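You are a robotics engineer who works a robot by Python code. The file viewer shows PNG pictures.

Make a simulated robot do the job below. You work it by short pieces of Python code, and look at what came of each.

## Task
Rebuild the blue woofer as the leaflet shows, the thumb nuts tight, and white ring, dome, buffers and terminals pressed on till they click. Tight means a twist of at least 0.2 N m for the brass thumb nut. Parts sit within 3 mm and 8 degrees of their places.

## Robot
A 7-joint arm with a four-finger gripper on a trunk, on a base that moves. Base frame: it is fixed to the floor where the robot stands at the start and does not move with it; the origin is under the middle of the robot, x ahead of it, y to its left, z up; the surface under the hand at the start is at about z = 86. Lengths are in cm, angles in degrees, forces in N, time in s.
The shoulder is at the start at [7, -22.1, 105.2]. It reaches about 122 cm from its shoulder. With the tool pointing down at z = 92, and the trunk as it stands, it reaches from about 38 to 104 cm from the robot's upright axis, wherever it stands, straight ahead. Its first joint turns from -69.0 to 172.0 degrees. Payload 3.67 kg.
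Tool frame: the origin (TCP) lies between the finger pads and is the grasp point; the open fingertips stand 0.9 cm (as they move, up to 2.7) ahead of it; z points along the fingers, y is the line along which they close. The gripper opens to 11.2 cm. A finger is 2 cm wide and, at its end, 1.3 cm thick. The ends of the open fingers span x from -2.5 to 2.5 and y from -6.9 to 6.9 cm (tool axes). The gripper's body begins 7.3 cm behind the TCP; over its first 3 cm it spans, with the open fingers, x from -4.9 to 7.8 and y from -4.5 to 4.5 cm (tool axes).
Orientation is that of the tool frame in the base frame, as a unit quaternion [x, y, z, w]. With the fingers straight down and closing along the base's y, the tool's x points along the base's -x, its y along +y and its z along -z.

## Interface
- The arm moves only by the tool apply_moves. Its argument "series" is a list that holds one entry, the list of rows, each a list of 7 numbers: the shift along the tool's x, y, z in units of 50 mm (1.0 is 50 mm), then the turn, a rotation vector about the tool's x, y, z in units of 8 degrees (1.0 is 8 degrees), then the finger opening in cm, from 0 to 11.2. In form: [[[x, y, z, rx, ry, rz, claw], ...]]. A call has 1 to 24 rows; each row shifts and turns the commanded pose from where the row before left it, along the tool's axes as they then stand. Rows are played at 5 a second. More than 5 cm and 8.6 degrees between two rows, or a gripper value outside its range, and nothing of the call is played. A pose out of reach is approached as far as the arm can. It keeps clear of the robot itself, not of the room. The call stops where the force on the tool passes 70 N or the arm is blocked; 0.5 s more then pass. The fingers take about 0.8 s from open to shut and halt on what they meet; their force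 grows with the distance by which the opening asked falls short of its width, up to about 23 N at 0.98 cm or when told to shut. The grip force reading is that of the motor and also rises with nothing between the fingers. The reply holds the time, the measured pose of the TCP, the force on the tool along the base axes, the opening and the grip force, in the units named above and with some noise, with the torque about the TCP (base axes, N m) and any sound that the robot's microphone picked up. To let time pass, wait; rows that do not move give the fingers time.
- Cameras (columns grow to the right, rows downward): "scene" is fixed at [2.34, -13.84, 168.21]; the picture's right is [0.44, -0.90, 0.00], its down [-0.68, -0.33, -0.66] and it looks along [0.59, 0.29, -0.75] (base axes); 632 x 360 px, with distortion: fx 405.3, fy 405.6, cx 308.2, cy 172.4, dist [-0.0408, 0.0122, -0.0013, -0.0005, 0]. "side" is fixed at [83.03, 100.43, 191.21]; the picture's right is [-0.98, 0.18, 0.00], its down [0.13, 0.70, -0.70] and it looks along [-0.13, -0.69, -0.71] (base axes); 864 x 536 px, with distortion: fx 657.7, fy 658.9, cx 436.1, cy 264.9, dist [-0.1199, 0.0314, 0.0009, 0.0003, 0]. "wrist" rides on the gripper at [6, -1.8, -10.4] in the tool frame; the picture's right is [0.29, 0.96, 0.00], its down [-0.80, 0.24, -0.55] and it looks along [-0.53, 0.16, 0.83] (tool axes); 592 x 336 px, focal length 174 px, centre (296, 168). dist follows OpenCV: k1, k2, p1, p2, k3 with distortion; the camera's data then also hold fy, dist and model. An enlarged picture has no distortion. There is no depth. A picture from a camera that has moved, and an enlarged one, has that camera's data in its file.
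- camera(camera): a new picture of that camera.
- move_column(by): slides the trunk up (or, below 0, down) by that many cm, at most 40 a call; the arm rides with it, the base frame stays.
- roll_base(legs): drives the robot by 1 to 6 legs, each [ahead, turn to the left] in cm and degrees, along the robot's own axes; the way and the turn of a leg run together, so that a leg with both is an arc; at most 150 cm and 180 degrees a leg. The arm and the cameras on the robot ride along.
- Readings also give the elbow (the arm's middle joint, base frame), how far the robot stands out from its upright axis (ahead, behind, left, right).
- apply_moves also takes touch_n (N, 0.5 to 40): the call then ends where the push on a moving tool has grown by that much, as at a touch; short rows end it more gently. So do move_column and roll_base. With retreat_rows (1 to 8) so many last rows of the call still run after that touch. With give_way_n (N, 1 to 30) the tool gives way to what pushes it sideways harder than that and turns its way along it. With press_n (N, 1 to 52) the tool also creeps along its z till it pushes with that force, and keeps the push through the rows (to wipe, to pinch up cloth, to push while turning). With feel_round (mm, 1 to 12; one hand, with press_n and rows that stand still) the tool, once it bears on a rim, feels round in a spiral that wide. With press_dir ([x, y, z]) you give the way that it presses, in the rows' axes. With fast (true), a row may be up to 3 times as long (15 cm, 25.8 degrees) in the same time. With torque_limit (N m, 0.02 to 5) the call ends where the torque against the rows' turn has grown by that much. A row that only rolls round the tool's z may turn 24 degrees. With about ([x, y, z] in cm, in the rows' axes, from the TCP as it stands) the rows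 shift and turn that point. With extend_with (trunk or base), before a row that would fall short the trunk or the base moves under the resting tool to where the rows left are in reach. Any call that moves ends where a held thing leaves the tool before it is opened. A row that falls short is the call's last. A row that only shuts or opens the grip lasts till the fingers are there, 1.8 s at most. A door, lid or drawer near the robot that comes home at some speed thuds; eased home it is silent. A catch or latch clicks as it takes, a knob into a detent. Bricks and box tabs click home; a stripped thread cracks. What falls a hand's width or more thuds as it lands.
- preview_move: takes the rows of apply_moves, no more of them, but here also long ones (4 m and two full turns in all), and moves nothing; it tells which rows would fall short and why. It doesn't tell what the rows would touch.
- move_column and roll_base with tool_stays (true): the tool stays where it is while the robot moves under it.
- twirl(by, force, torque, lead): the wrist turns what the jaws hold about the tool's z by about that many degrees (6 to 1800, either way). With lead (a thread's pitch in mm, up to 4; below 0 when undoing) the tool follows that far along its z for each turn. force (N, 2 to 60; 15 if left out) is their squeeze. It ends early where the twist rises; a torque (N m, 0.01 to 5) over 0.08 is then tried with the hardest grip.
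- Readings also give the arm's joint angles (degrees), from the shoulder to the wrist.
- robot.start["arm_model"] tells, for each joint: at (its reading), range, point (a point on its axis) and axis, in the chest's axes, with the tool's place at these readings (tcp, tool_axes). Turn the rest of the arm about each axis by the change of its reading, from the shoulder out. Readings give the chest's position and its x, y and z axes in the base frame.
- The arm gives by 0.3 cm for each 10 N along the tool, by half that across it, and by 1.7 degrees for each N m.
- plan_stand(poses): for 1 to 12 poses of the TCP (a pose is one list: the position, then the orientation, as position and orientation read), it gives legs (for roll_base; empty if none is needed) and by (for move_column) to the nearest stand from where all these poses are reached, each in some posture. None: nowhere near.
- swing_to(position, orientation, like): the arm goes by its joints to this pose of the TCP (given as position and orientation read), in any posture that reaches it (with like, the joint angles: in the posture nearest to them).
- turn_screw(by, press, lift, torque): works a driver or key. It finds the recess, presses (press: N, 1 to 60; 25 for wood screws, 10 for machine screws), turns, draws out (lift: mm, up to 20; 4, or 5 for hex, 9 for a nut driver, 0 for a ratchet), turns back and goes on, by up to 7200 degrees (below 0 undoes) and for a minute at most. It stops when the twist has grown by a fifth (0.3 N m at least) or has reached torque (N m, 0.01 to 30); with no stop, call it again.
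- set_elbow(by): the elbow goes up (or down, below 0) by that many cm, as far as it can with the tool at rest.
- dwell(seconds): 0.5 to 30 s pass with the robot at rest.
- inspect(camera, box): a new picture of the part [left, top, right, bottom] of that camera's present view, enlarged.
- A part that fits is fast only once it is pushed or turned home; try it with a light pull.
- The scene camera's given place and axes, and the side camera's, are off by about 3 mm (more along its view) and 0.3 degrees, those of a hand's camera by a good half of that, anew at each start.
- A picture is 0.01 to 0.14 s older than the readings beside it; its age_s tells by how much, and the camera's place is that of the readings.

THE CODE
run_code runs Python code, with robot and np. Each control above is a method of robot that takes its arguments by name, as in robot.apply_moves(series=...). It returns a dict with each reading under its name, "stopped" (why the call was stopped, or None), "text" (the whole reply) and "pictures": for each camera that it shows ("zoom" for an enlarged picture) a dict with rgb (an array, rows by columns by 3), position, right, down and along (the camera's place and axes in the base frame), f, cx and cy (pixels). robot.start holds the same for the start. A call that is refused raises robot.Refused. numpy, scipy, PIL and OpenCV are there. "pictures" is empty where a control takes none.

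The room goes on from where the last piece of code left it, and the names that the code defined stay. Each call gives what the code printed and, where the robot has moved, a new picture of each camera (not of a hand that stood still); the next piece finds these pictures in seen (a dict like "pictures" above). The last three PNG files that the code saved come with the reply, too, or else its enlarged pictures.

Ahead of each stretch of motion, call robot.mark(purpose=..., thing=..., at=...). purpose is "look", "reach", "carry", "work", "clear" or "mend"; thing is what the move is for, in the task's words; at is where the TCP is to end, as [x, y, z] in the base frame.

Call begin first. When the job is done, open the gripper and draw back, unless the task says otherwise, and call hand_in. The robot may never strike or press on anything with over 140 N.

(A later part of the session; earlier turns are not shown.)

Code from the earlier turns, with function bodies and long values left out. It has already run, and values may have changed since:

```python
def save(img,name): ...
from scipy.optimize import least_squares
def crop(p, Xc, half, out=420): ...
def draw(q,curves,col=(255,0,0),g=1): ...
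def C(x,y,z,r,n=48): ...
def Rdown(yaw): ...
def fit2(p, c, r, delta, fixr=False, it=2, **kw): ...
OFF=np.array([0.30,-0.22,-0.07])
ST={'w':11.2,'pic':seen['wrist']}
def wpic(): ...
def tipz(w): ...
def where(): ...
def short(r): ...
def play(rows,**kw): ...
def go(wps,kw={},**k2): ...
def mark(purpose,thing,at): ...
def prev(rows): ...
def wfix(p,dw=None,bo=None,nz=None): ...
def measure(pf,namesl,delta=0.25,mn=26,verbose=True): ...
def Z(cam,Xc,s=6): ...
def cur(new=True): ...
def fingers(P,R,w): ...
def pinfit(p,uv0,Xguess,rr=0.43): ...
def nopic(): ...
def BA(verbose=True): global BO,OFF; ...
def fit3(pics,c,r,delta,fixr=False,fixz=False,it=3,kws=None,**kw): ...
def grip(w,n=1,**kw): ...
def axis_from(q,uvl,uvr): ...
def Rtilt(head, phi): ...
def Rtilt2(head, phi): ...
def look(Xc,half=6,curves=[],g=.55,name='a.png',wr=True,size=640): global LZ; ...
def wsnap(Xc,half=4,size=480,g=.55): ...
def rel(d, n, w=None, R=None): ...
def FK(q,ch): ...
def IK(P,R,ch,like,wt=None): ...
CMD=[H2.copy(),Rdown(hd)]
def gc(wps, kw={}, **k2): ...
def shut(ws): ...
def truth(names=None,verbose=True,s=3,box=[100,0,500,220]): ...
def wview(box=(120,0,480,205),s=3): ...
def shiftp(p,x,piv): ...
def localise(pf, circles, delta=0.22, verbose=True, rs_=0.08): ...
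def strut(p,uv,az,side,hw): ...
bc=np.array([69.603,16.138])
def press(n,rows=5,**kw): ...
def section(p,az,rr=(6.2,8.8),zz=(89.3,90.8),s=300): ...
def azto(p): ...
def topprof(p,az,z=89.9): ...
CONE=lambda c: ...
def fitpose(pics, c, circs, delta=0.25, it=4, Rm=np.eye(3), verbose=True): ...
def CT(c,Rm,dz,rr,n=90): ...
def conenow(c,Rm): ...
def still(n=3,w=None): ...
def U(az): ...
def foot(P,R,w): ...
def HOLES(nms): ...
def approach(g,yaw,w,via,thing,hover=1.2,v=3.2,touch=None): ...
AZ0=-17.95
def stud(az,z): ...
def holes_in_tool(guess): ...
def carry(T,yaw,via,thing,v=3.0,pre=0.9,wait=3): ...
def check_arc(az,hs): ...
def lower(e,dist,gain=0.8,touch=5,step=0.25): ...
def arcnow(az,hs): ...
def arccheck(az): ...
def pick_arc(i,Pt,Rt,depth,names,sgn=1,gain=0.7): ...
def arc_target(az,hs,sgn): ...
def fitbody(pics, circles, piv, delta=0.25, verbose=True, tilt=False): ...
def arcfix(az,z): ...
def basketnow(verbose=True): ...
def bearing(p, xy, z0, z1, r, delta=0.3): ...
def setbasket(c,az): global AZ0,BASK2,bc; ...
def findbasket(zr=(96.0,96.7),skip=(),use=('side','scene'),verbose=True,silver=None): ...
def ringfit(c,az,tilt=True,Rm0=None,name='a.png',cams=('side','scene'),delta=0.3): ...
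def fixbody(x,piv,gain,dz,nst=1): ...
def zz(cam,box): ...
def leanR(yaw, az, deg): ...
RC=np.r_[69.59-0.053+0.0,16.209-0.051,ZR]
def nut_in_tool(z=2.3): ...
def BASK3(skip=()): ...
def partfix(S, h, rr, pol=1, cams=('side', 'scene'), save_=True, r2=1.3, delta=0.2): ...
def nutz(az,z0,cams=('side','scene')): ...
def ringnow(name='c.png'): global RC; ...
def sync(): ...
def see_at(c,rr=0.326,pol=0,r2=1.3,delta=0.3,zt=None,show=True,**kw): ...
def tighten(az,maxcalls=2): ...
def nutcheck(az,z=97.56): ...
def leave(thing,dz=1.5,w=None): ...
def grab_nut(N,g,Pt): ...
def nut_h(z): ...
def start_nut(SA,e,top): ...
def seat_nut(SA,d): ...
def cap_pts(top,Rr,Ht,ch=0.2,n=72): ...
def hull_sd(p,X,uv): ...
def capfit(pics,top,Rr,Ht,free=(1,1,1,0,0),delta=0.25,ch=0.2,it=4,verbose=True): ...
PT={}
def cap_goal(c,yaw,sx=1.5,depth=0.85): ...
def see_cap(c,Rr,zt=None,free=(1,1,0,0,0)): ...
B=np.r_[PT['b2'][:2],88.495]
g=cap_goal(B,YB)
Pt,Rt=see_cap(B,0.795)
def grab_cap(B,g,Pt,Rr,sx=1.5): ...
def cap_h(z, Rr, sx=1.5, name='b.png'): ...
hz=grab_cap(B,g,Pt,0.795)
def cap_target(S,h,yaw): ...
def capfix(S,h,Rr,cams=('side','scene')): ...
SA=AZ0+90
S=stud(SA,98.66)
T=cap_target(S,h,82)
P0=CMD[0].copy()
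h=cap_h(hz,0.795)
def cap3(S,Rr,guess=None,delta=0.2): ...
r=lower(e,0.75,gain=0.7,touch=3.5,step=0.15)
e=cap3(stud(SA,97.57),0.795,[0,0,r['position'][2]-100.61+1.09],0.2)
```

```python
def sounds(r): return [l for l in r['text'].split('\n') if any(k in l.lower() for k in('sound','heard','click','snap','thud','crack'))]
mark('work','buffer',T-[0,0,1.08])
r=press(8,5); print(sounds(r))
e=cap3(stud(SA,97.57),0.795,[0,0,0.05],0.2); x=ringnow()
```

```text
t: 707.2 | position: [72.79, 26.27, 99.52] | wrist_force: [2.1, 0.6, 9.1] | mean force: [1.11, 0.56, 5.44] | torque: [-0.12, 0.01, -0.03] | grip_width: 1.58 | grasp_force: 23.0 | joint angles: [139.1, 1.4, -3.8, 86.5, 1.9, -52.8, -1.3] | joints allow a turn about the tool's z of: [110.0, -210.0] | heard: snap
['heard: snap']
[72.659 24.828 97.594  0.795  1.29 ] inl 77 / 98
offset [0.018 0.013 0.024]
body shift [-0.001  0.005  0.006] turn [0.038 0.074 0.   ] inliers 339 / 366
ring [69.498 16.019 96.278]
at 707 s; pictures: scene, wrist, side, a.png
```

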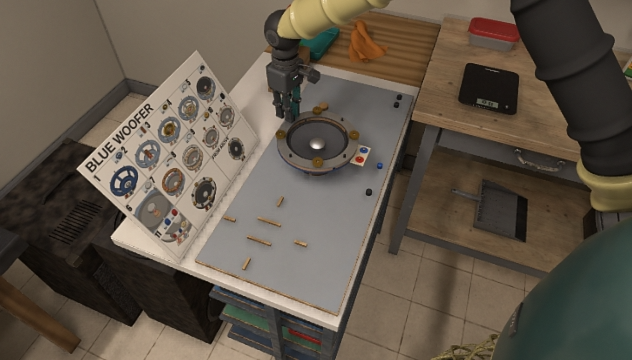

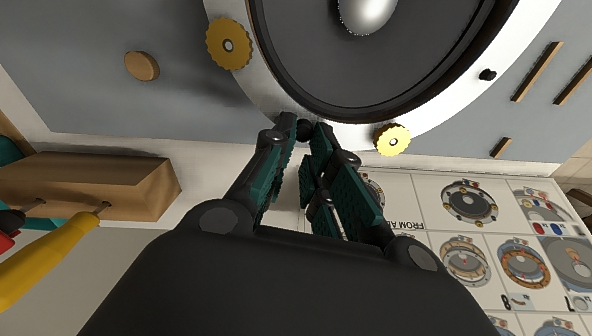

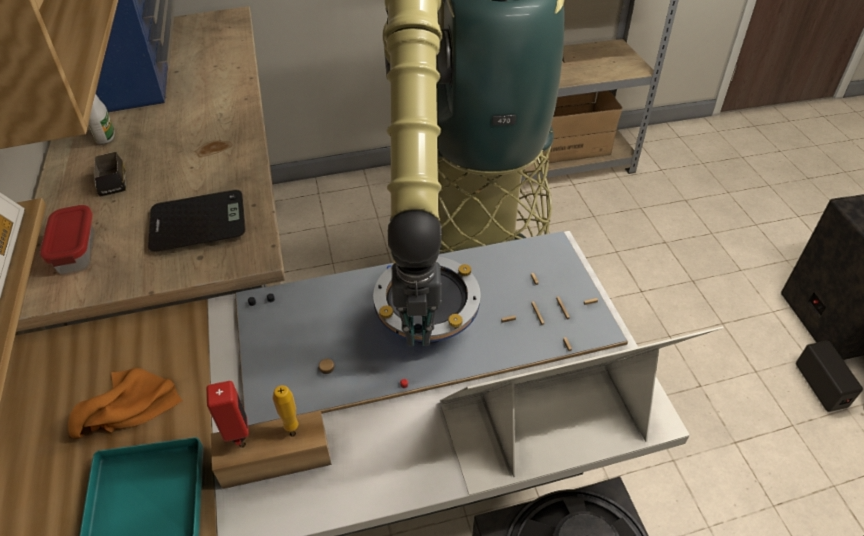

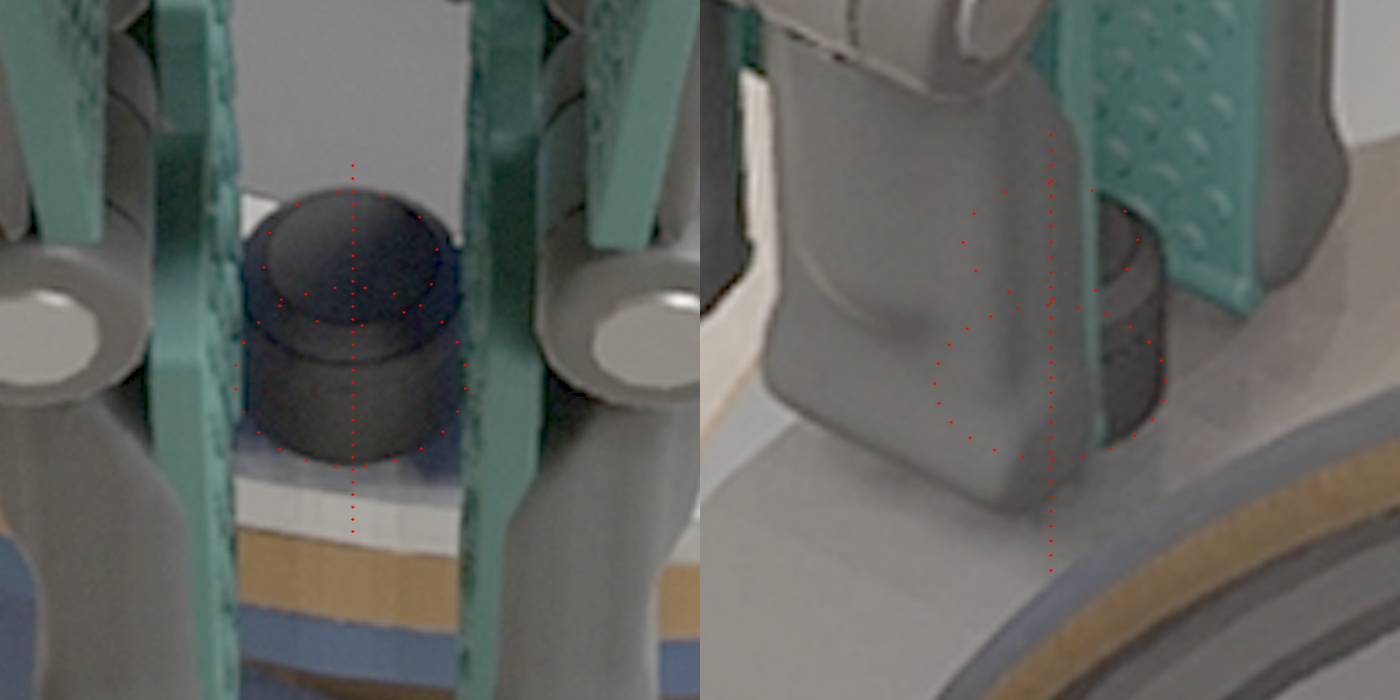

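```python
def pull(f0,target=2.5):
    d=f0*0.03; r=play(rel([0,0,d],2,R=CMD[1])+still(3)); f=r['mean force'][2]
    for k in range(2):
        if f<-0.65*target: break
        d=min((f+target)*0.035,0.18); r=play(rel([0,0,d],1,R=CMD[1])+still(3)); f=r['mean force'][2]
    print('pull',f,sounds(r)); return f
f=pull(9.0+2.0)
e=cap3(stud(SA,97.57),0.795,[0,0,0.03],0.15)
```

```text
t: 708.3 | position: [72.78, 26.26, 99.52] | wrist_force: [1.2, 1.4, 0.8] | mean force: [1.83, 0.76, 0.56] | torque: [-0.01, -0.06, -0.06] | grip_width: 1.58 | grasp_force: 22.9 | joint angles: [139.3, 1.3, -3.8, 86.7, 1.9, -52.7, -1.3] | joints allow a turn about the tool's z of: [110.0, -210.0]
t: 709.2 | position: [72.78, 26.26, 99.52] | wrist_force: [2.6, 0.7, -0.8] | mean force: [2.51, 1.63, -1.18] | torque: [0.06, -0.06, 0.03] | grip_width: 1.58 | grasp_force: 23.0 | joint angles: [139.3, 1.4, -3.8, 86.7, 1.9, -52.7, -1.3] | joints allow a turn about the tool's z of: [110.0, -210.0]
t: 710.1 | position: [72.78, 26.26, 99.52] | wrist_force: [1.8, 0.9, -2.1] | mean force: [2.23, 0.73, -1.49] | torque: [0.04, -0.05, 0.03] | grip_width: 1.58 | grasp_force: 23.0 | joint angles: [139.3, 1.3, -3.8, 86.7, 1.9, -52.7, -1.3] | joints allow a turn about the tool's z of: [110.0, -210.0]
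pull -1.49 []
[72.651 24.827 97.597  0.795  1.29 ] inl 78 / 93
offset [0.01  0.012 0.027]
at 710 s; pictures: scene, wrist, side, a.png
```

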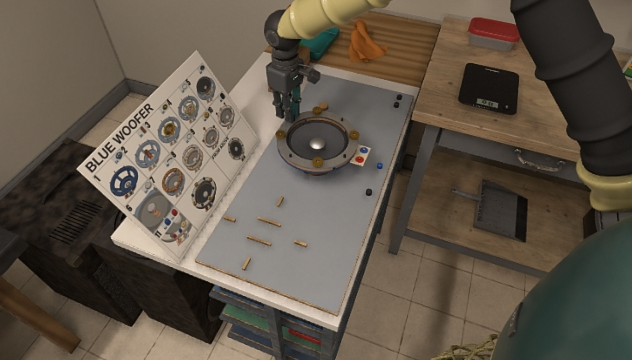

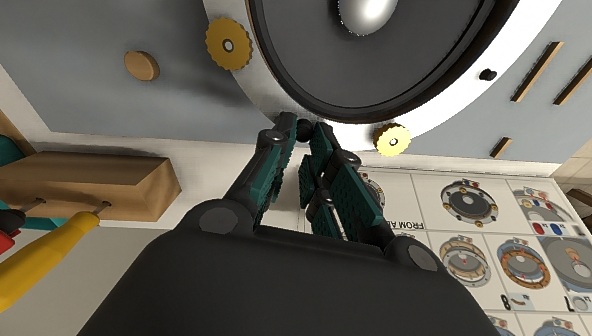

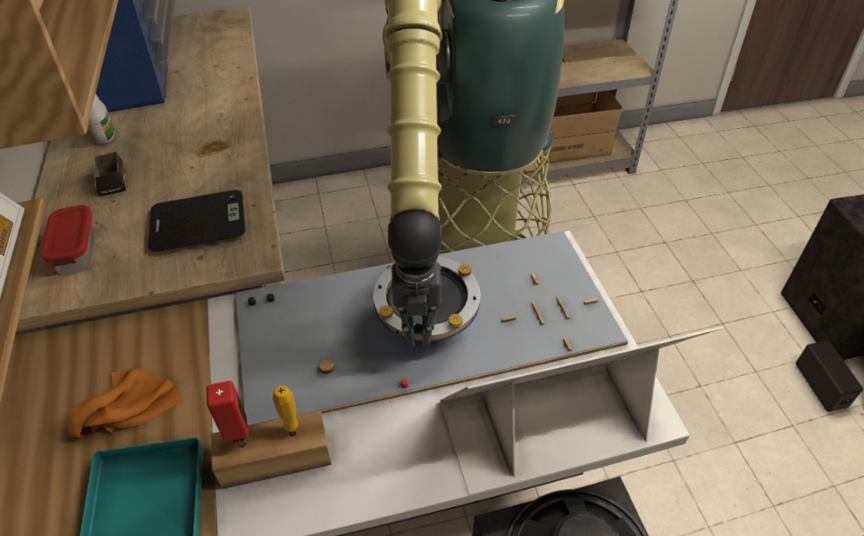

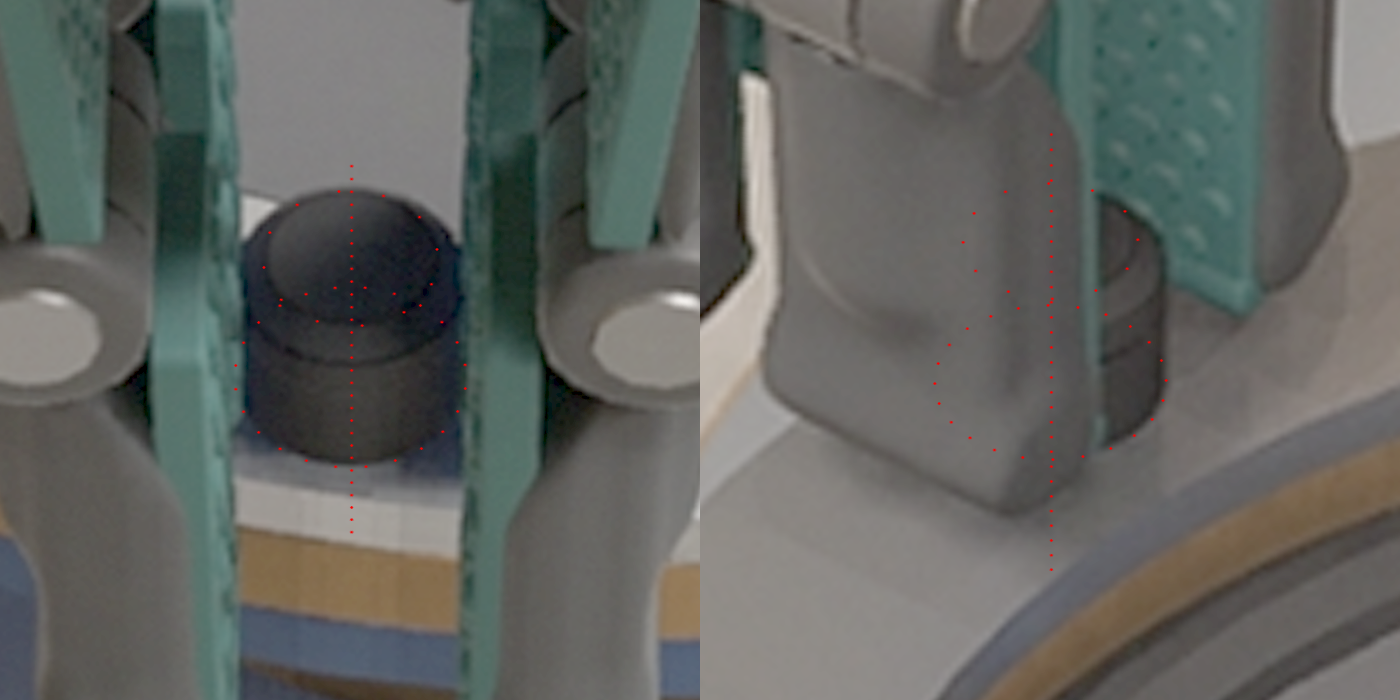

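```python
def letgo(thing,w):
    P,R=cur(); rp=np.array(ST['r']['position'])+OFF; CMD[0]=(P+rp)/2+[0,0,0.08]; P0=CMD[0].copy()
    mark('clear',thing,P0+[0,0,3.0]); shut([w]); gc([(P0+[0,0,1.3],None,w)],v=0.7,ease=False); return P0
P0=letgo('buffer',2.5)
B=np.r_[PT['b3'][:2],88.495]; YB=93; g=cap_goal(B,YB)
mark('reach','buffer',g)
gc([(P0+[0.3,-0.2,3.0],None,2.45),(np.r_[g[:2]+[-3,2],101.5],YB,2.45),(g+[0,0,4.5],YB,2.45),(g+[0,0,1.2],None,2.45)],v=3.2,blend=2.5)
play(still(2))
Pt,Rt=see_cap(B,0.795)
findbasket(zr=(96.4,96.8),skip=(1,2,3,5,7)); x=ringnow()
e=cap3(stud(AZ0+90,97.57),0.795)
```

```text
t: 710.7 | position: [72.79, 26.3, 99.51] | wrist_force: [0.1, -0.1, 0.4] | mean force: [1.17, 0.44, -0.69] | torque: [0.01, -0.02, 0.02] | grip_width: 2.49 | grasp_force: 0.0 | joint angles: [139.3, 1.3, -3.8, 86.7, 1.9, -52.7, -1.3] | joints allow a turn about the tool's z of: [110.0, -210.0]
t: 711.5 | position: [72.77, 26.34, 101.06] | wrist_force: [0.2, 0.4, 0.9] | torque: [-0.01, -0.01, -0.02] | grip_width: 2.49 | grasp_force: 0.0 | joint angles: [140.2, 1.3, -3.8, 86.3, 1.9, -54.0, -1.2] | joints allow a turn about the tool's z of: [100.0, -210.0]
t: 715.1 | position: [100.98, 5.31, 91.34] | wrist_force: [-0.3, 0.4, -0.2] | torque: [-0.04, -0.04, 0.0] | grip_width: 2.49 | grasp_force: 0.1 | joint angles: [148.3, 25.0, -20.1, 103.7, -14.3, -38.7, -26.3] | joints allow a turn about the tool's z of: [260.0, -180.0]
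t: 715.6 | position: [100.96, 5.28, 91.33] | wrist_force: [-0.3, -0.1, -0.3] | mean force: [-0.19, 0.18, 0.35] | torque: [-0.02, -0.01, 0.02] | grip_width: 2.49 | grasp_force: 0.0 | joint angles: [148.4, 25.0, -20.2, 103.8, -14.3, -38.6, -26.3] | joints allow a turn about the tool's z of: [260.0, -180.0]
[101.155   3.781  88.416   0.795   1.29 ] inl 48 / 54
true TCP [100.989   5.115  91.365] CMD [101.      5.325  91.48 ] in tool [ 1.288 -0.041  2.872] free z [ 1.296 -0.045  2.844]
basket [69.543 16.08 ] az -19.42 n 18 inl 18 med 0.005
body shift [-0.003 -0.004  0.006] turn [ 0.006  0.054 -0.   ] inliers 380 / 397
ring [69.495 16.015 96.278]
[72.651 24.829 97.601  0.795  1.29 ] inl 140 / 140
offset [0.026 0.006 0.031]
at 716 s; pictures: scene, wrist, side, b.png, a.png
```

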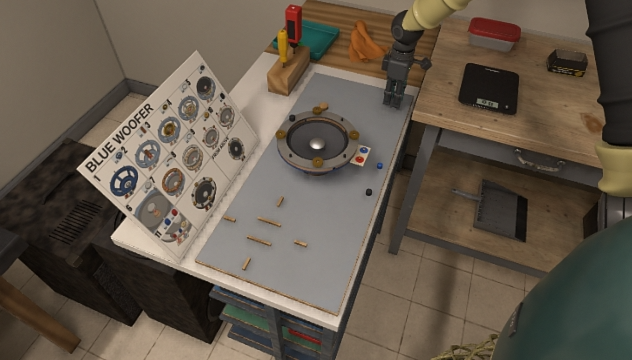

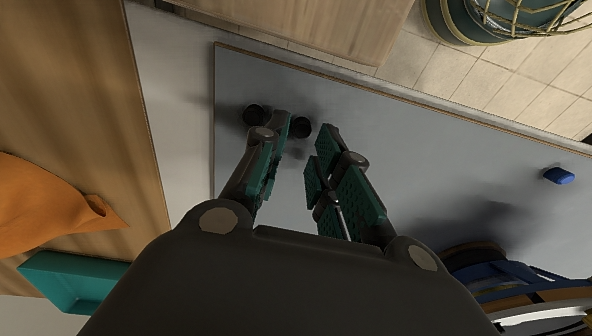

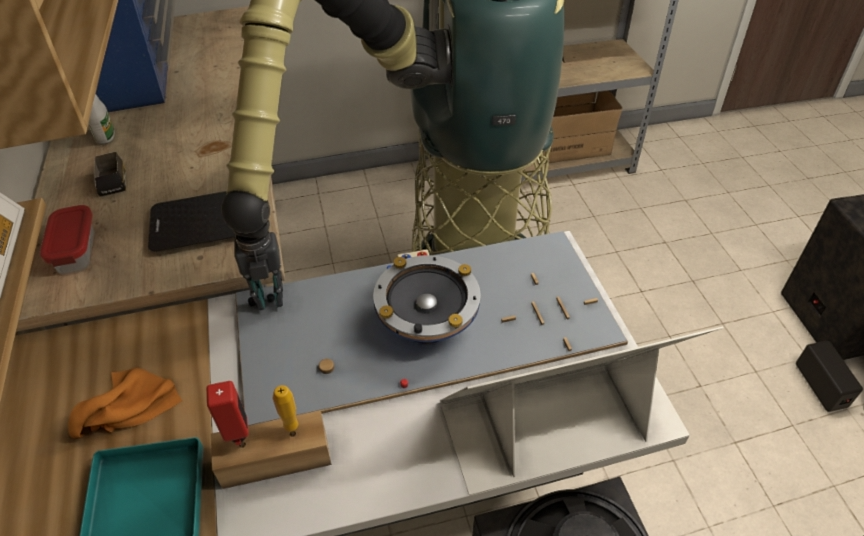

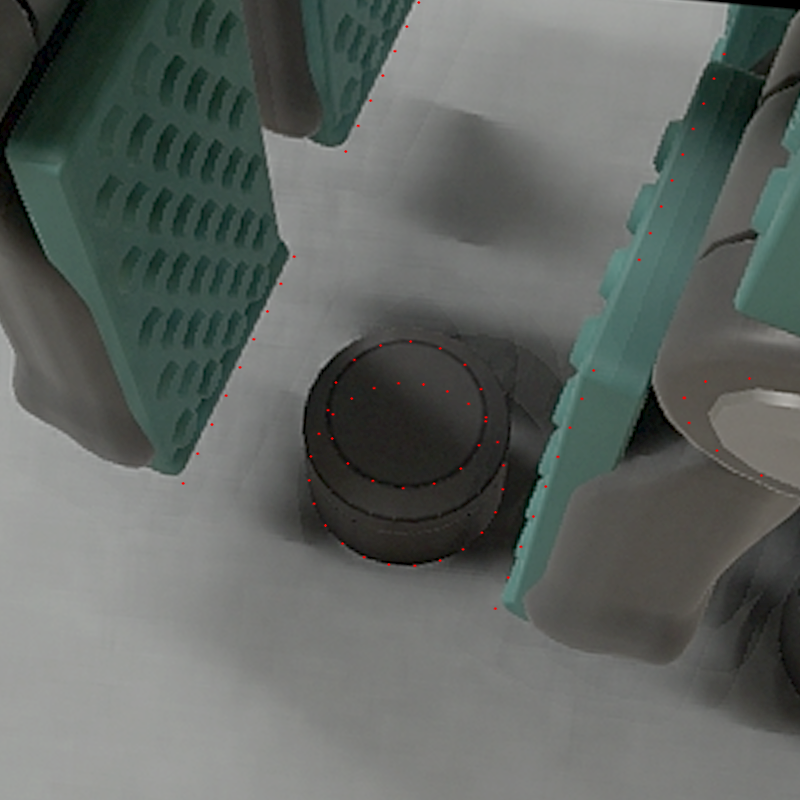

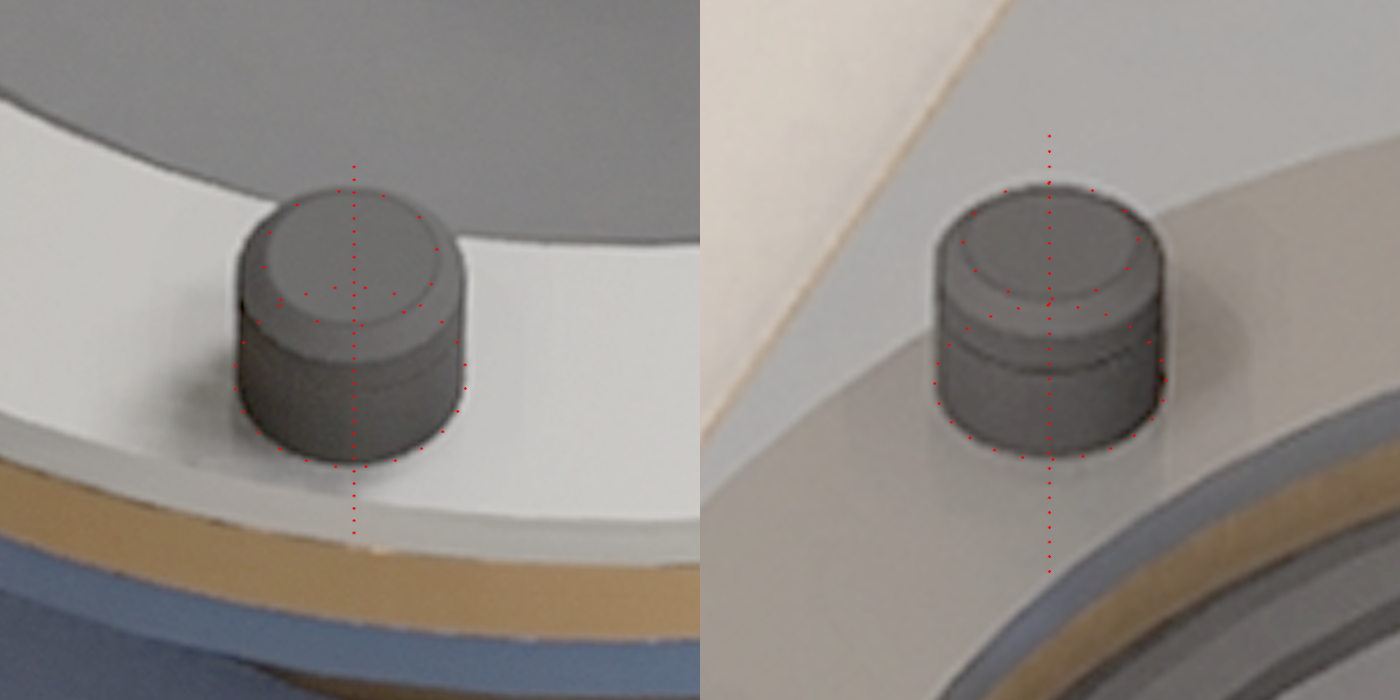

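```python
def findbasket2(use=range(4)):
    A=[];b=[]
    for k in use:
        S=stud(AZ0+45+90*k,97.556); d=S[:2]-bc
        for cn in('side','scene'):
            o=fit2(Z(cn,S),S,0.326,0.2,pol=1,n=40,fixr=True,it=3,chan=[1,0.5,-1.5])
            if o and o[3]>=34: A+=[[1,0,-d[1]],[0,1,d[0]]]; b+=list((o[0]-S)[:2])
    A=np.array(A);b=np.array(b); s=least_squares(lambda x:A@x-b,np.zeros(3),loss='cauchy',f_scale=0.02)
    setbasket(bc+s.x[:2],AZ0+np.degrees(s.x[2])); print('basket',bc,'az %.2f'%AZ0,'n',len(b),'max',abs(s.fun).max().round(3))
findbasket2()
hz=grab_cap(B,g,Pt,0.795); h=cap_h(hz,0.795); h[1]=0.0
SA=AZ0+180; S=stud(SA,98.66); YP=75; T=cap_target(S,h,YP); P0=CMD[0].copy()
r=carry(T,YP,[(P0+[0,0,2.5],None,None),(np.r_[P0[:2]+[-4,1.5],102.0],None,None),(np.r_[T[:2]+[2.2,-0.8],102.6],YP,None)],'buffer',v=3.2,pre=0.8)
h=cap_h(hz,0.795); P,R=where()
e=cap3(S,0.795,P+R.apply(h)-S,0.3)
```

```text
basket [69.546 16.077] az -19.48 n 16 max 0.008
t: 717.0 | position: [101.1, 5.36, 90.4] | wrist_force: [0.2, 1.1, -0.6] | torque: [-0.02, 0.02, 0.0] | grip_width: 2.49 | grasp_force: 0.0 | joint angles: [147.4, 25.1, -19.9, 103.7, -14.3, -37.8, -26.2] | joints allow a turn about the tool's z of: [260.0, -180.0]
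[101.181   3.89   88.492   0.795   1.29 ] inl 49 / 53
true TCP [100.908   5.3    90.339] CMD [101.      5.325  90.28 ] in tool [ 1.478 -0.106  1.844] free z [ 1.469 -0.102  1.87 ]
t: 717.6 | position: [101.0, 5.38, 90.17] | wrist_force: [0.4, -0.4, 0.8] | torque: [-0.04, -0.01, 0.01] | grip_width: 2.08 | grasp_force: 0.1 | joint angles: [147.4, 25.2, -19.9, 103.6, -14.3, -37.9, -26.3] | joints allow a turn about the tool's z of: [260.0, -180.0]
t: 718.6 | position: [101.18, 5.42, 90.21] | wrist_force: [-1.1, 0.0, 1.0] | mean force: [-0.36, 0.04, 0.44] | torque: [-0.01, 0.03, 0.03] | grip_width: 1.59 | grasp_force: 22.1 | joint angles: [147.4, 25.3, -19.9, 103.5, -14.2, -38.1, -26.4] | joints allow a turn about the tool's z of: [260.0, -180.0]
cap in tool [ 1.492 -0.022  1.843] (0.01, 58) free z [ 1.46  -0.009  1.925]
t: 722.7 | position: [61.15, 20.71, 101.33] | wrist_force: [0.2, 0.2, 0.4] | torque: [0.01, 0.02, 0.01] | grip_width: 1.59 | grasp_force: 22.9 | joint angles: [146.5, -7.2, 0.1, 97.1, 8.3, -49.5, 9.2] | joints allow a turn about the tool's z of: [30.0, -230.0]
t: 724.2 | position: [61.29, 20.83, 100.44] | wrist_force: [-0.1, 0.3, -0.2] | mean force: [-0.1, -0.16, -0.3] | torque: [0.01, -0.01, 0.03] | grip_width: 1.59 | grasp_force: 22.7 | joint angles: [145.9, -7.1, 0.1, 97.2, 8.3, -48.8, 9.1] | joints allow a turn about the tool's z of: [30.0, -230.0]
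cap in tool [1.49  0.027 1.844] (0.012, 35) free z [1.48  0.031 1.87 ]
TCP(map) [ 61.244  20.817 100.605] yaw 75.11 lean [-0.38 -0.01]
[60.833 19.319 98.704  0.795  1.29 ] inl 71 / 96
offset [0.026 0.15  0.044]
at 724 s; pictures: scene, wrist, side, b.png, a.png
```

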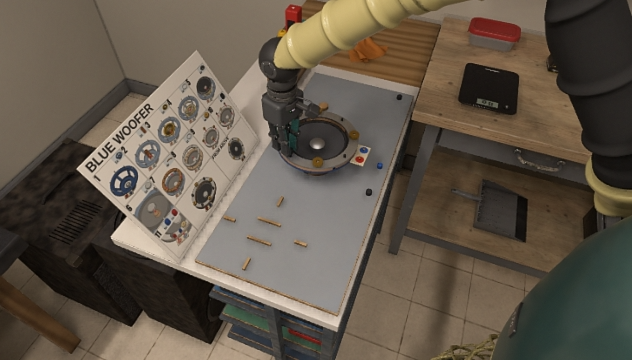

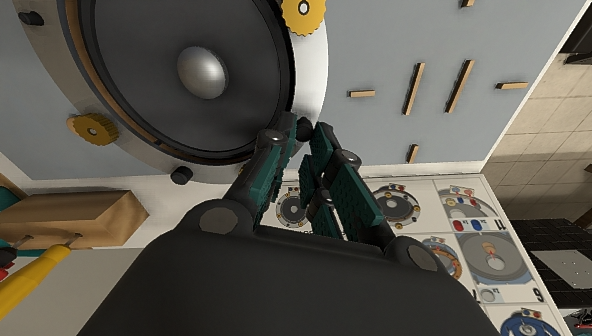

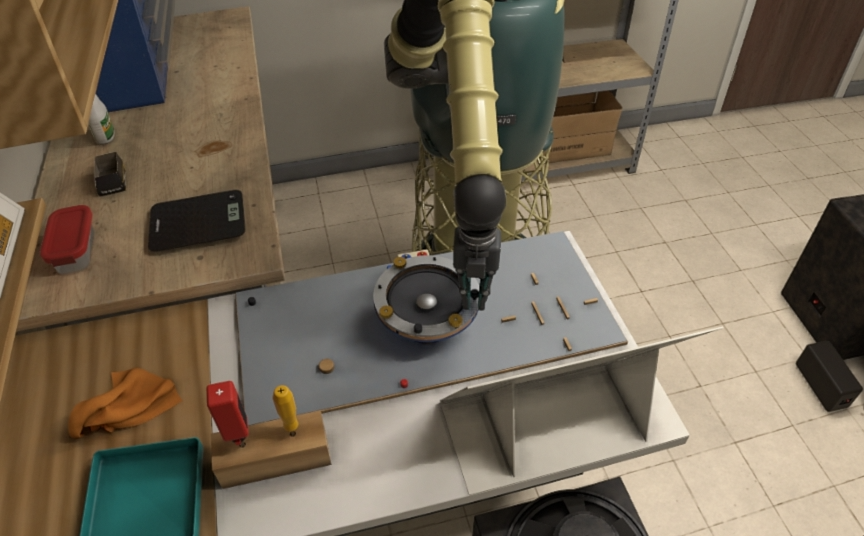

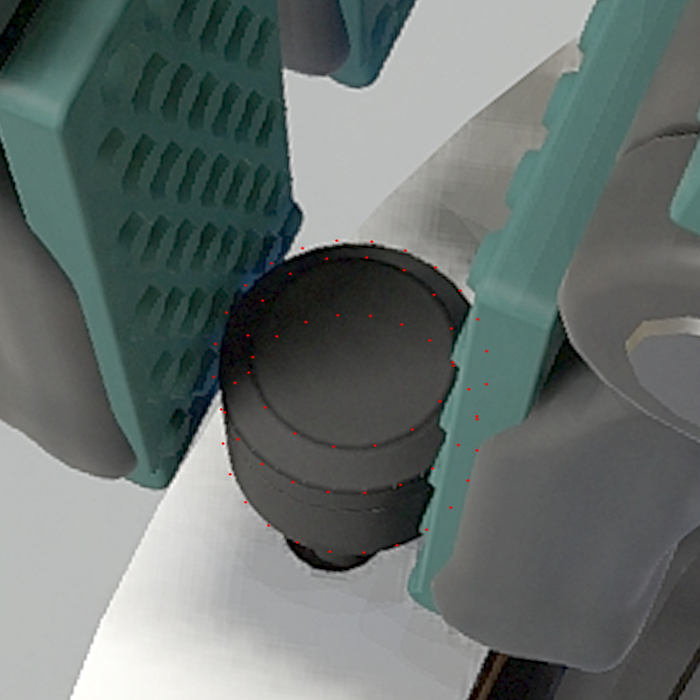

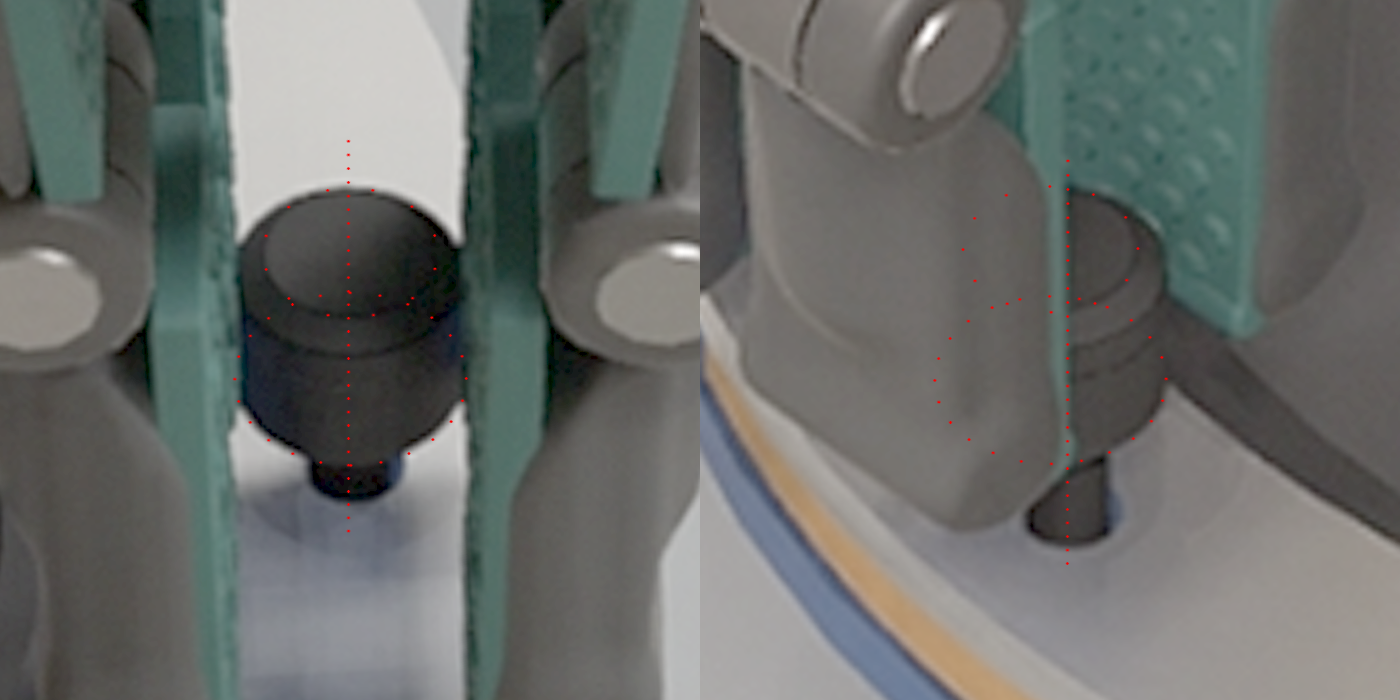

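```python
def set_cap(thing,S0,zseat,e,Rr,T,fp=8,gain=0.65):
    # S0: hover aim of the cap's top, e: measured offset from it
    top=S0[2]+e[2]; mark('carry',thing,T-[0,0,S0[2]-zseat]); z0=ST['r']['position'][2]
    r=lower(e,top-zseat-0.27,gain=gain,touch=3.5,step=0.16)
    Sz=np.r_[S0[:2],zseat]; e2=cap3(Sz,Rr,[0,0,top-zseat+r['position'][2]-z0],0.22)
    if e2[2]>0.42 or np.linalg.norm(e2[:2])>0.12: print('NOT ON'); return False,e2
    mark('work',thing,T-[0,0,S0[2]-zseat])
    r=press(fp,5); s=sounds(r); print(s); f0=r['wrist_force'][2]
    e2=cap3(Sz,Rr,[0,0,0.02],0.2)
    if not any('snap' in k or 'click' in k for k in s): print('NO CLICK'); return False,e2
    r=play(rel([0,0,((f0+fp)/2+2.3)*0.047],3,R=CMD[1])+still(3)); print('pull',r['mean force'],sounds(r))
    e2=cap3(Sz,Rr,[0,0,0.0],0.15); return abs(e2[2])<0.06,e2
ok,e2=set_cap('buffer',S,97.595,e,0.795,T); print(ok)
```

```text
t: 726.0 | position: [61.24, 20.82, 100.04] | wrist_force: [-1.2, -0.7, 1.5] | torque: [-0.06, 0.0, -0.02] | grip_width: 1.59 | grasp_force: 22.7 | joint angles: [145.6, -7.1, 0.1, 97.3, 8.3, -48.4, 9.1] | joints allow a turn about the tool's z of: [30.0, -230.0] | stopped in row 7: the force on the tool changed by as much as was asked; the commanded pose now lies on the row's line, as far along as the tool got
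[60.851 19.265 98.215  0.795  1.29 ] inl 82 / 102
offset [0.044 0.096 0.62 ]
NOT ON
False
at 726 s; pictures: scene, wrist, side, a.png
```

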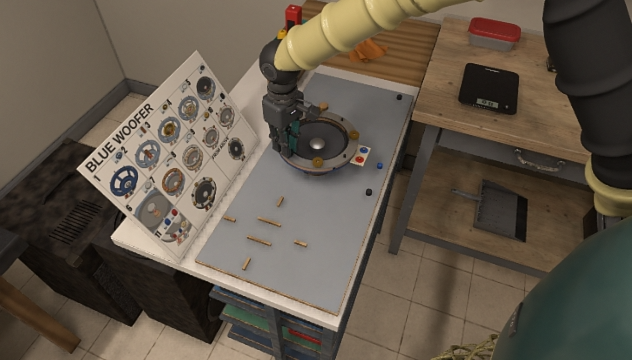

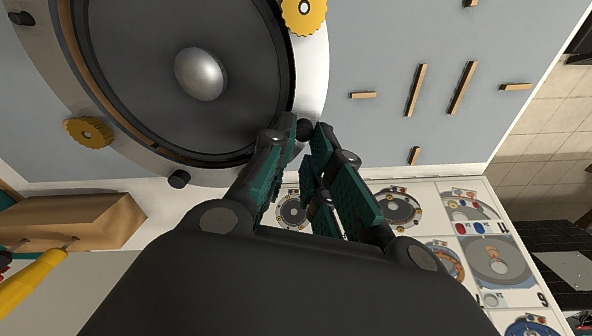

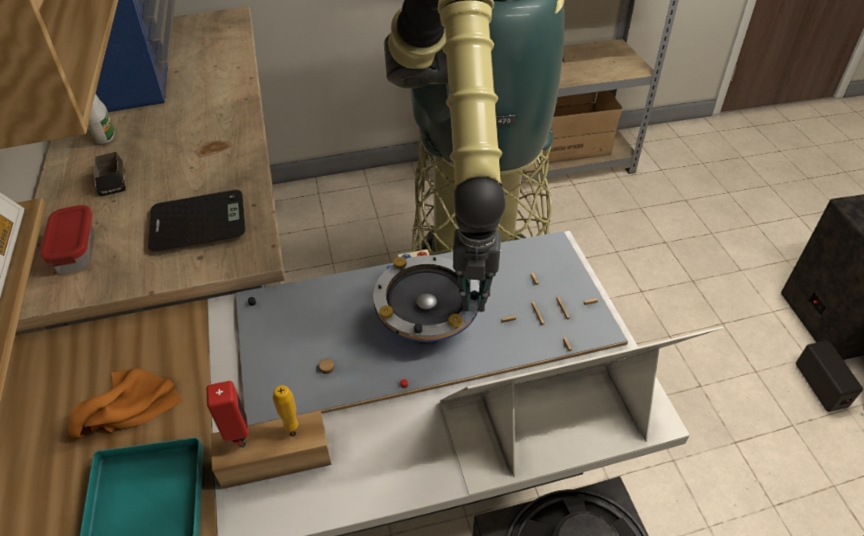

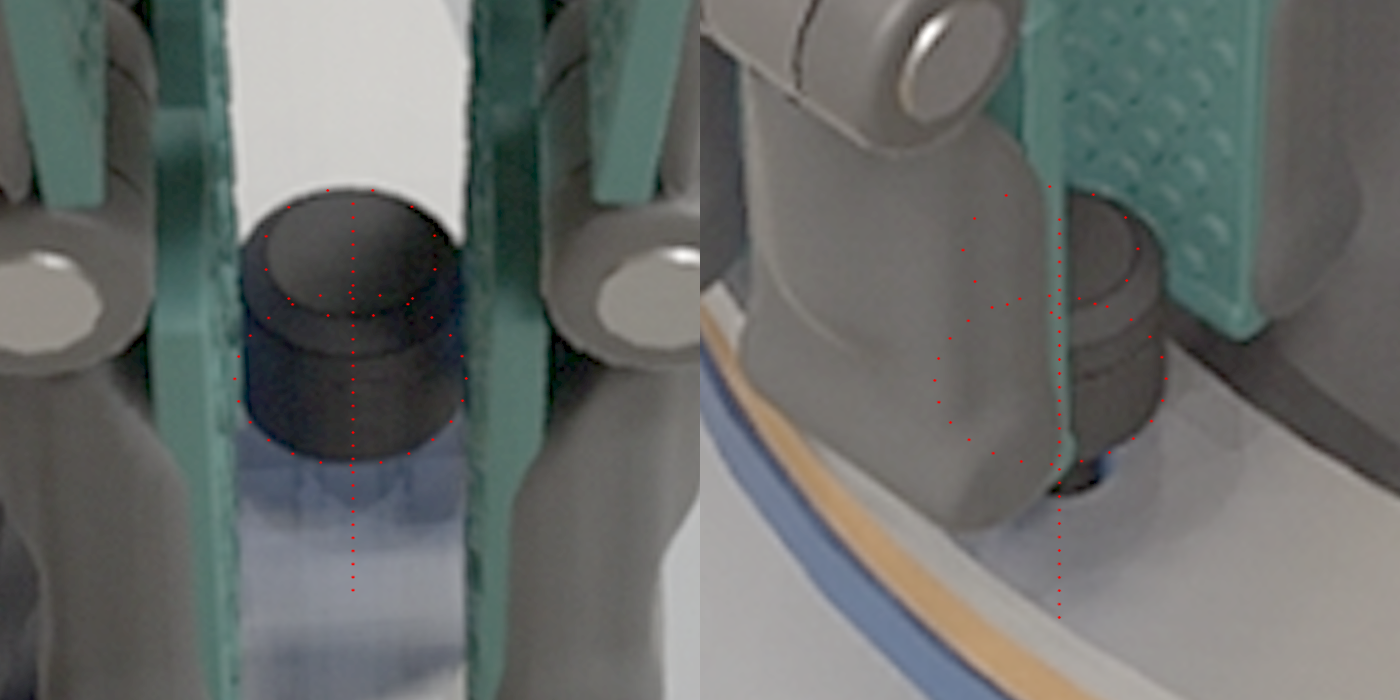

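```python
def finish_cap(thing,S0,zseat,Rr,T,fp=8):
    Sz=np.r_[S0[:2],zseat]
    mark('work',thing,T-[0,0,S0[2]-zseat])
    r=press(fp,5); s=sounds(r); print(s); f0=r['wrist_force'][2]
    e2=cap3(Sz,Rr,[0,0,0.02],0.2)
    if not any('snap' in k or 'click' in k for k in s): print('NO CLICK'); return False,e2
    r=play(rel([0,0,((f0+fp)/2+2.3)*0.047],3,R=CMD[1])+still(3)); print('pull',r['mean force'],sounds(r))
    e2=cap3(Sz,Rr,[0,0,0.0],0.15); return abs(e2[2])<0.06,e2
r=play(rel([-0.035,-0.08,0.02],1,R=CMD[1])+rel([0,0,-0.36],2,R=CMD[1]),touch_n=4)
e2=cap3(np.r_[S[:2],97.595],0.795,[0,0,0.62+r['position'][2]-100.04],0.22)
if e2[2]<0.45 and np.linalg.norm(e2[:2])<0.1: ok,e2=finish_cap('buffer',S,97.595,0.795,T); print(ok)
```

```text
t: 727.0 | position: [61.38, 20.73, 99.61] | wrist_force: [-1.1, 1.0, -0.2] | torque: [0.02, 0.02, 0.0] | grip_width: 1.59 | grasp_force: 22.6 | joint angles: [145.5, -7.1, 0.1, 97.7, 8.3, -47.8, 9.1] | joints allow a turn about the tool's z of: [30.0, -230.0]
[60.836 19.137 97.831  0.795  1.29 ] inl 85 / 107
offset [ 0.029 -0.032  0.236]
t: 728.2 | position: [61.27, 20.67, 99.37] | wrist_force: [-2.0, 2.5, 8.6] | mean force: [-1.74, 1.56, 5.86] | torque: [-0.02, 0.07, -0.05] | grip_width: 1.59 | grasp_force: 22.5 | joint angles: [145.2, -7.1, 0.2, 97.6, 8.3, -47.7, 9.1] | joints allow a turn about the tool's z of: [30.0, -230.0] | heard: snap
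['heard: snap']
[60.811 19.18  97.61   0.795  1.29 ] inl 79 / 99
offset [0.005 0.011 0.015]
t: 729.5 | position: [61.27, 20.68, 99.38] | wrist_force: [-1.1, -0.8, -2.0] | mean force: [-0.99, -0.95, -1.66] | torque: [-0.01, 0.01, -0.03] | grip_width: 1.59 | grasp_force: 22.4 | joint angles: [145.3, -7.1, 0.2, 97.6, 8.3, -47.7, 9.1] | joints allow a turn about the tool's z of: [30.0, -230.0]
pull [-0.99, -0.95, -1.66] []
[60.818 19.182 97.614  0.795  1.29 ] inl 84 / 106
offset [0.011 0.013 0.019]
True
at 730 s; pictures: scene, wrist, side, a.png
```

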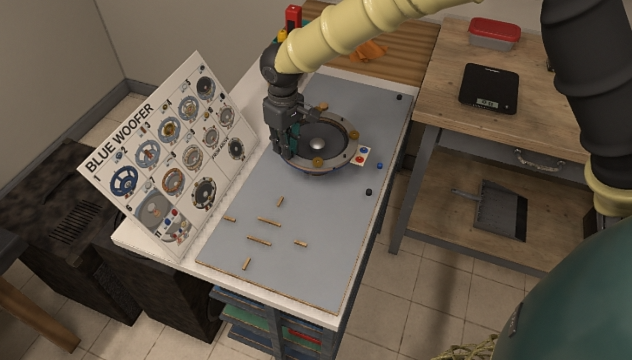

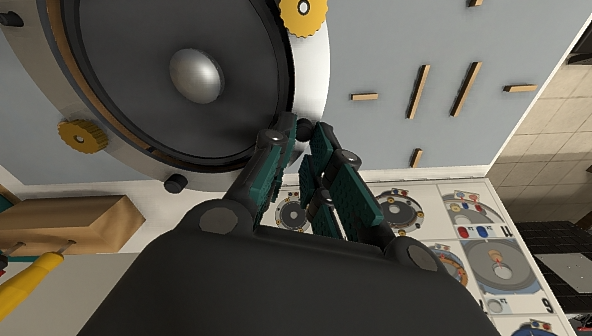

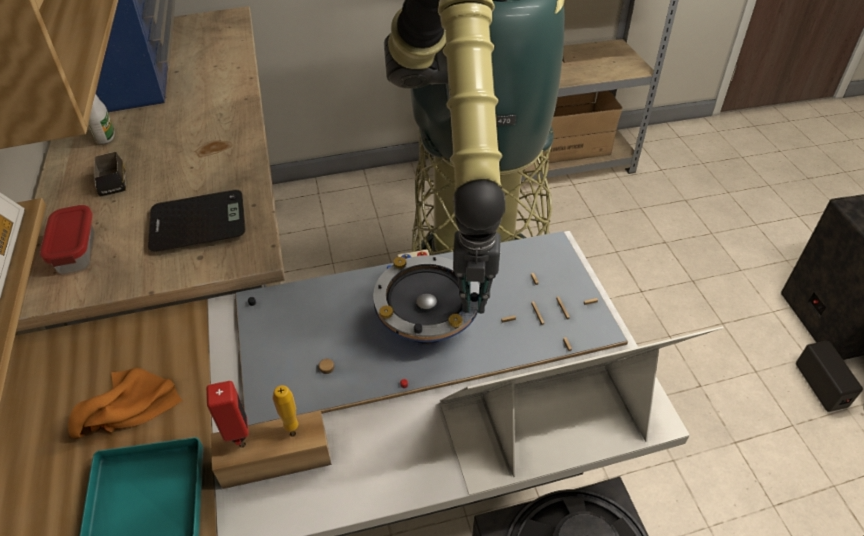

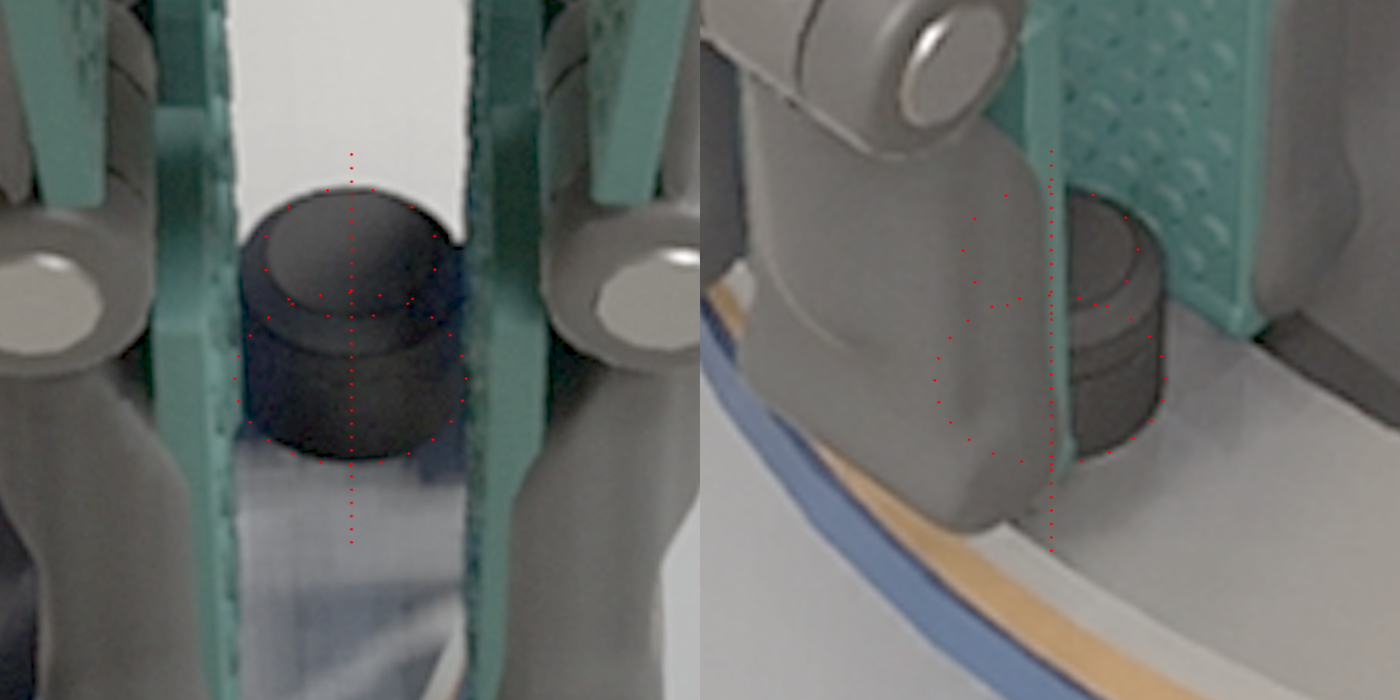

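```python
c=np.r_[PT['b4'][:2],88.495]; PT['b4']=capfit([Z('side',c),Z('scene',c)],c,0.795,1.29,free=(1,1,1,0,0))
P0=letgo('buffer',2.5)
B=np.r_[PT['b4'][:2],88.495]; YB=86; g=cap_goal(B,YB)
mark('reach','buffer',g)
gc([(P0+[0.3,-0.1,3.0],None,2.5),(np.r_[g[:2]+[-3.5,1.2],102.0],YB,2.5),(g+[0,0,4.5],YB,2.5),(g+[0,0,1.2],None,2.5)],v=3.4,blend=2.5)
play(still(2))
Pt,Rt=see_cap(B,0.795)
findbasket2(); x=ringnow()
e=cap3(stud(AZ0+180,97.595),0.795)
```

```text
[105.047   4.141  88.496   0.795   1.29 ] inl 140 / 140
t: 730.2 | position: [61.34, 20.71, 99.43] | wrist_force: [0.2, 0.3, -0.6] | mean force: [-0.27, -0.41, -0.79] | torque: [-0.01, 0.01, -0.02] | grip_width: 2.51 | grasp_force: 0.0 | joint angles: [145.3, -7.1, 0.2, 97.6, 8.3, -47.8, 9.1] | joints allow a turn about the tool's z of: [30.0, -230.0]
t: 730.9 | position: [61.19, 20.59, 100.85] | wrist_force: [-0.4, 0.4, 0.4] | torque: [0.0, 0.0, -0.02] | grip_width: 2.51 | grasp_force: 0.1 | joint angles: [146.3, -7.1, 0.2, 97.4, 8.2, -49.0, 9.2] | joints allow a turn about the tool's z of: [30.0, -230.0]
t: 735.3 | position: [105.07, 5.55, 91.05] | wrist_force: [0.4, 0.6, -0.1] | torque: [0.01, 0.0, 0.03] | grip_width: 2.51 | grasp_force: 0.1 | joint angles: [147.1, 26.7, -22.0, 99.6, -12.7, -40.6, -23.6] | joints allow a turn about the tool's z of: [250.0, -180.0]
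t: 735.7 | position: [105.08, 5.56, 91.05] | wrist_force: [-0.4, 0.3, 0.0] | mean force: [-0.09, 0.02, -0.21] | torque: [-0.01, 0.03, 0.0] | grip_width: 2.51 | grasp_force: 0.1 | joint angles: [147.2, 26.6, -22.0, 99.6, -12.7, -40.5, -23.6] | joints allow a turn about the tool's z of: [250.0, -180.0]
[105.148   4.229  88.508   0.795   1.29 ] inl 56 / 59
true TCP [105.028   5.444  91.271] CMD [105.152   5.637  91.48 ] in tool [ 1.305 -0.121  2.773] free z [ 1.283 -0.113  2.839]
basket [69.547 16.077] az -19.49 n 16 max 0.009
body shift [ 0.003 -0.001  0.007] turn [0.007 0.071 0.   ] inliers 380 / 397
ring [69.497 16.014 96.279]
[60.816 19.18  97.619  0.795  1.29 ] inl 134 / 137
offset [0.008 0.01  0.024]
at 736 s; pictures: scene, wrist, side, b.png, a.png
```

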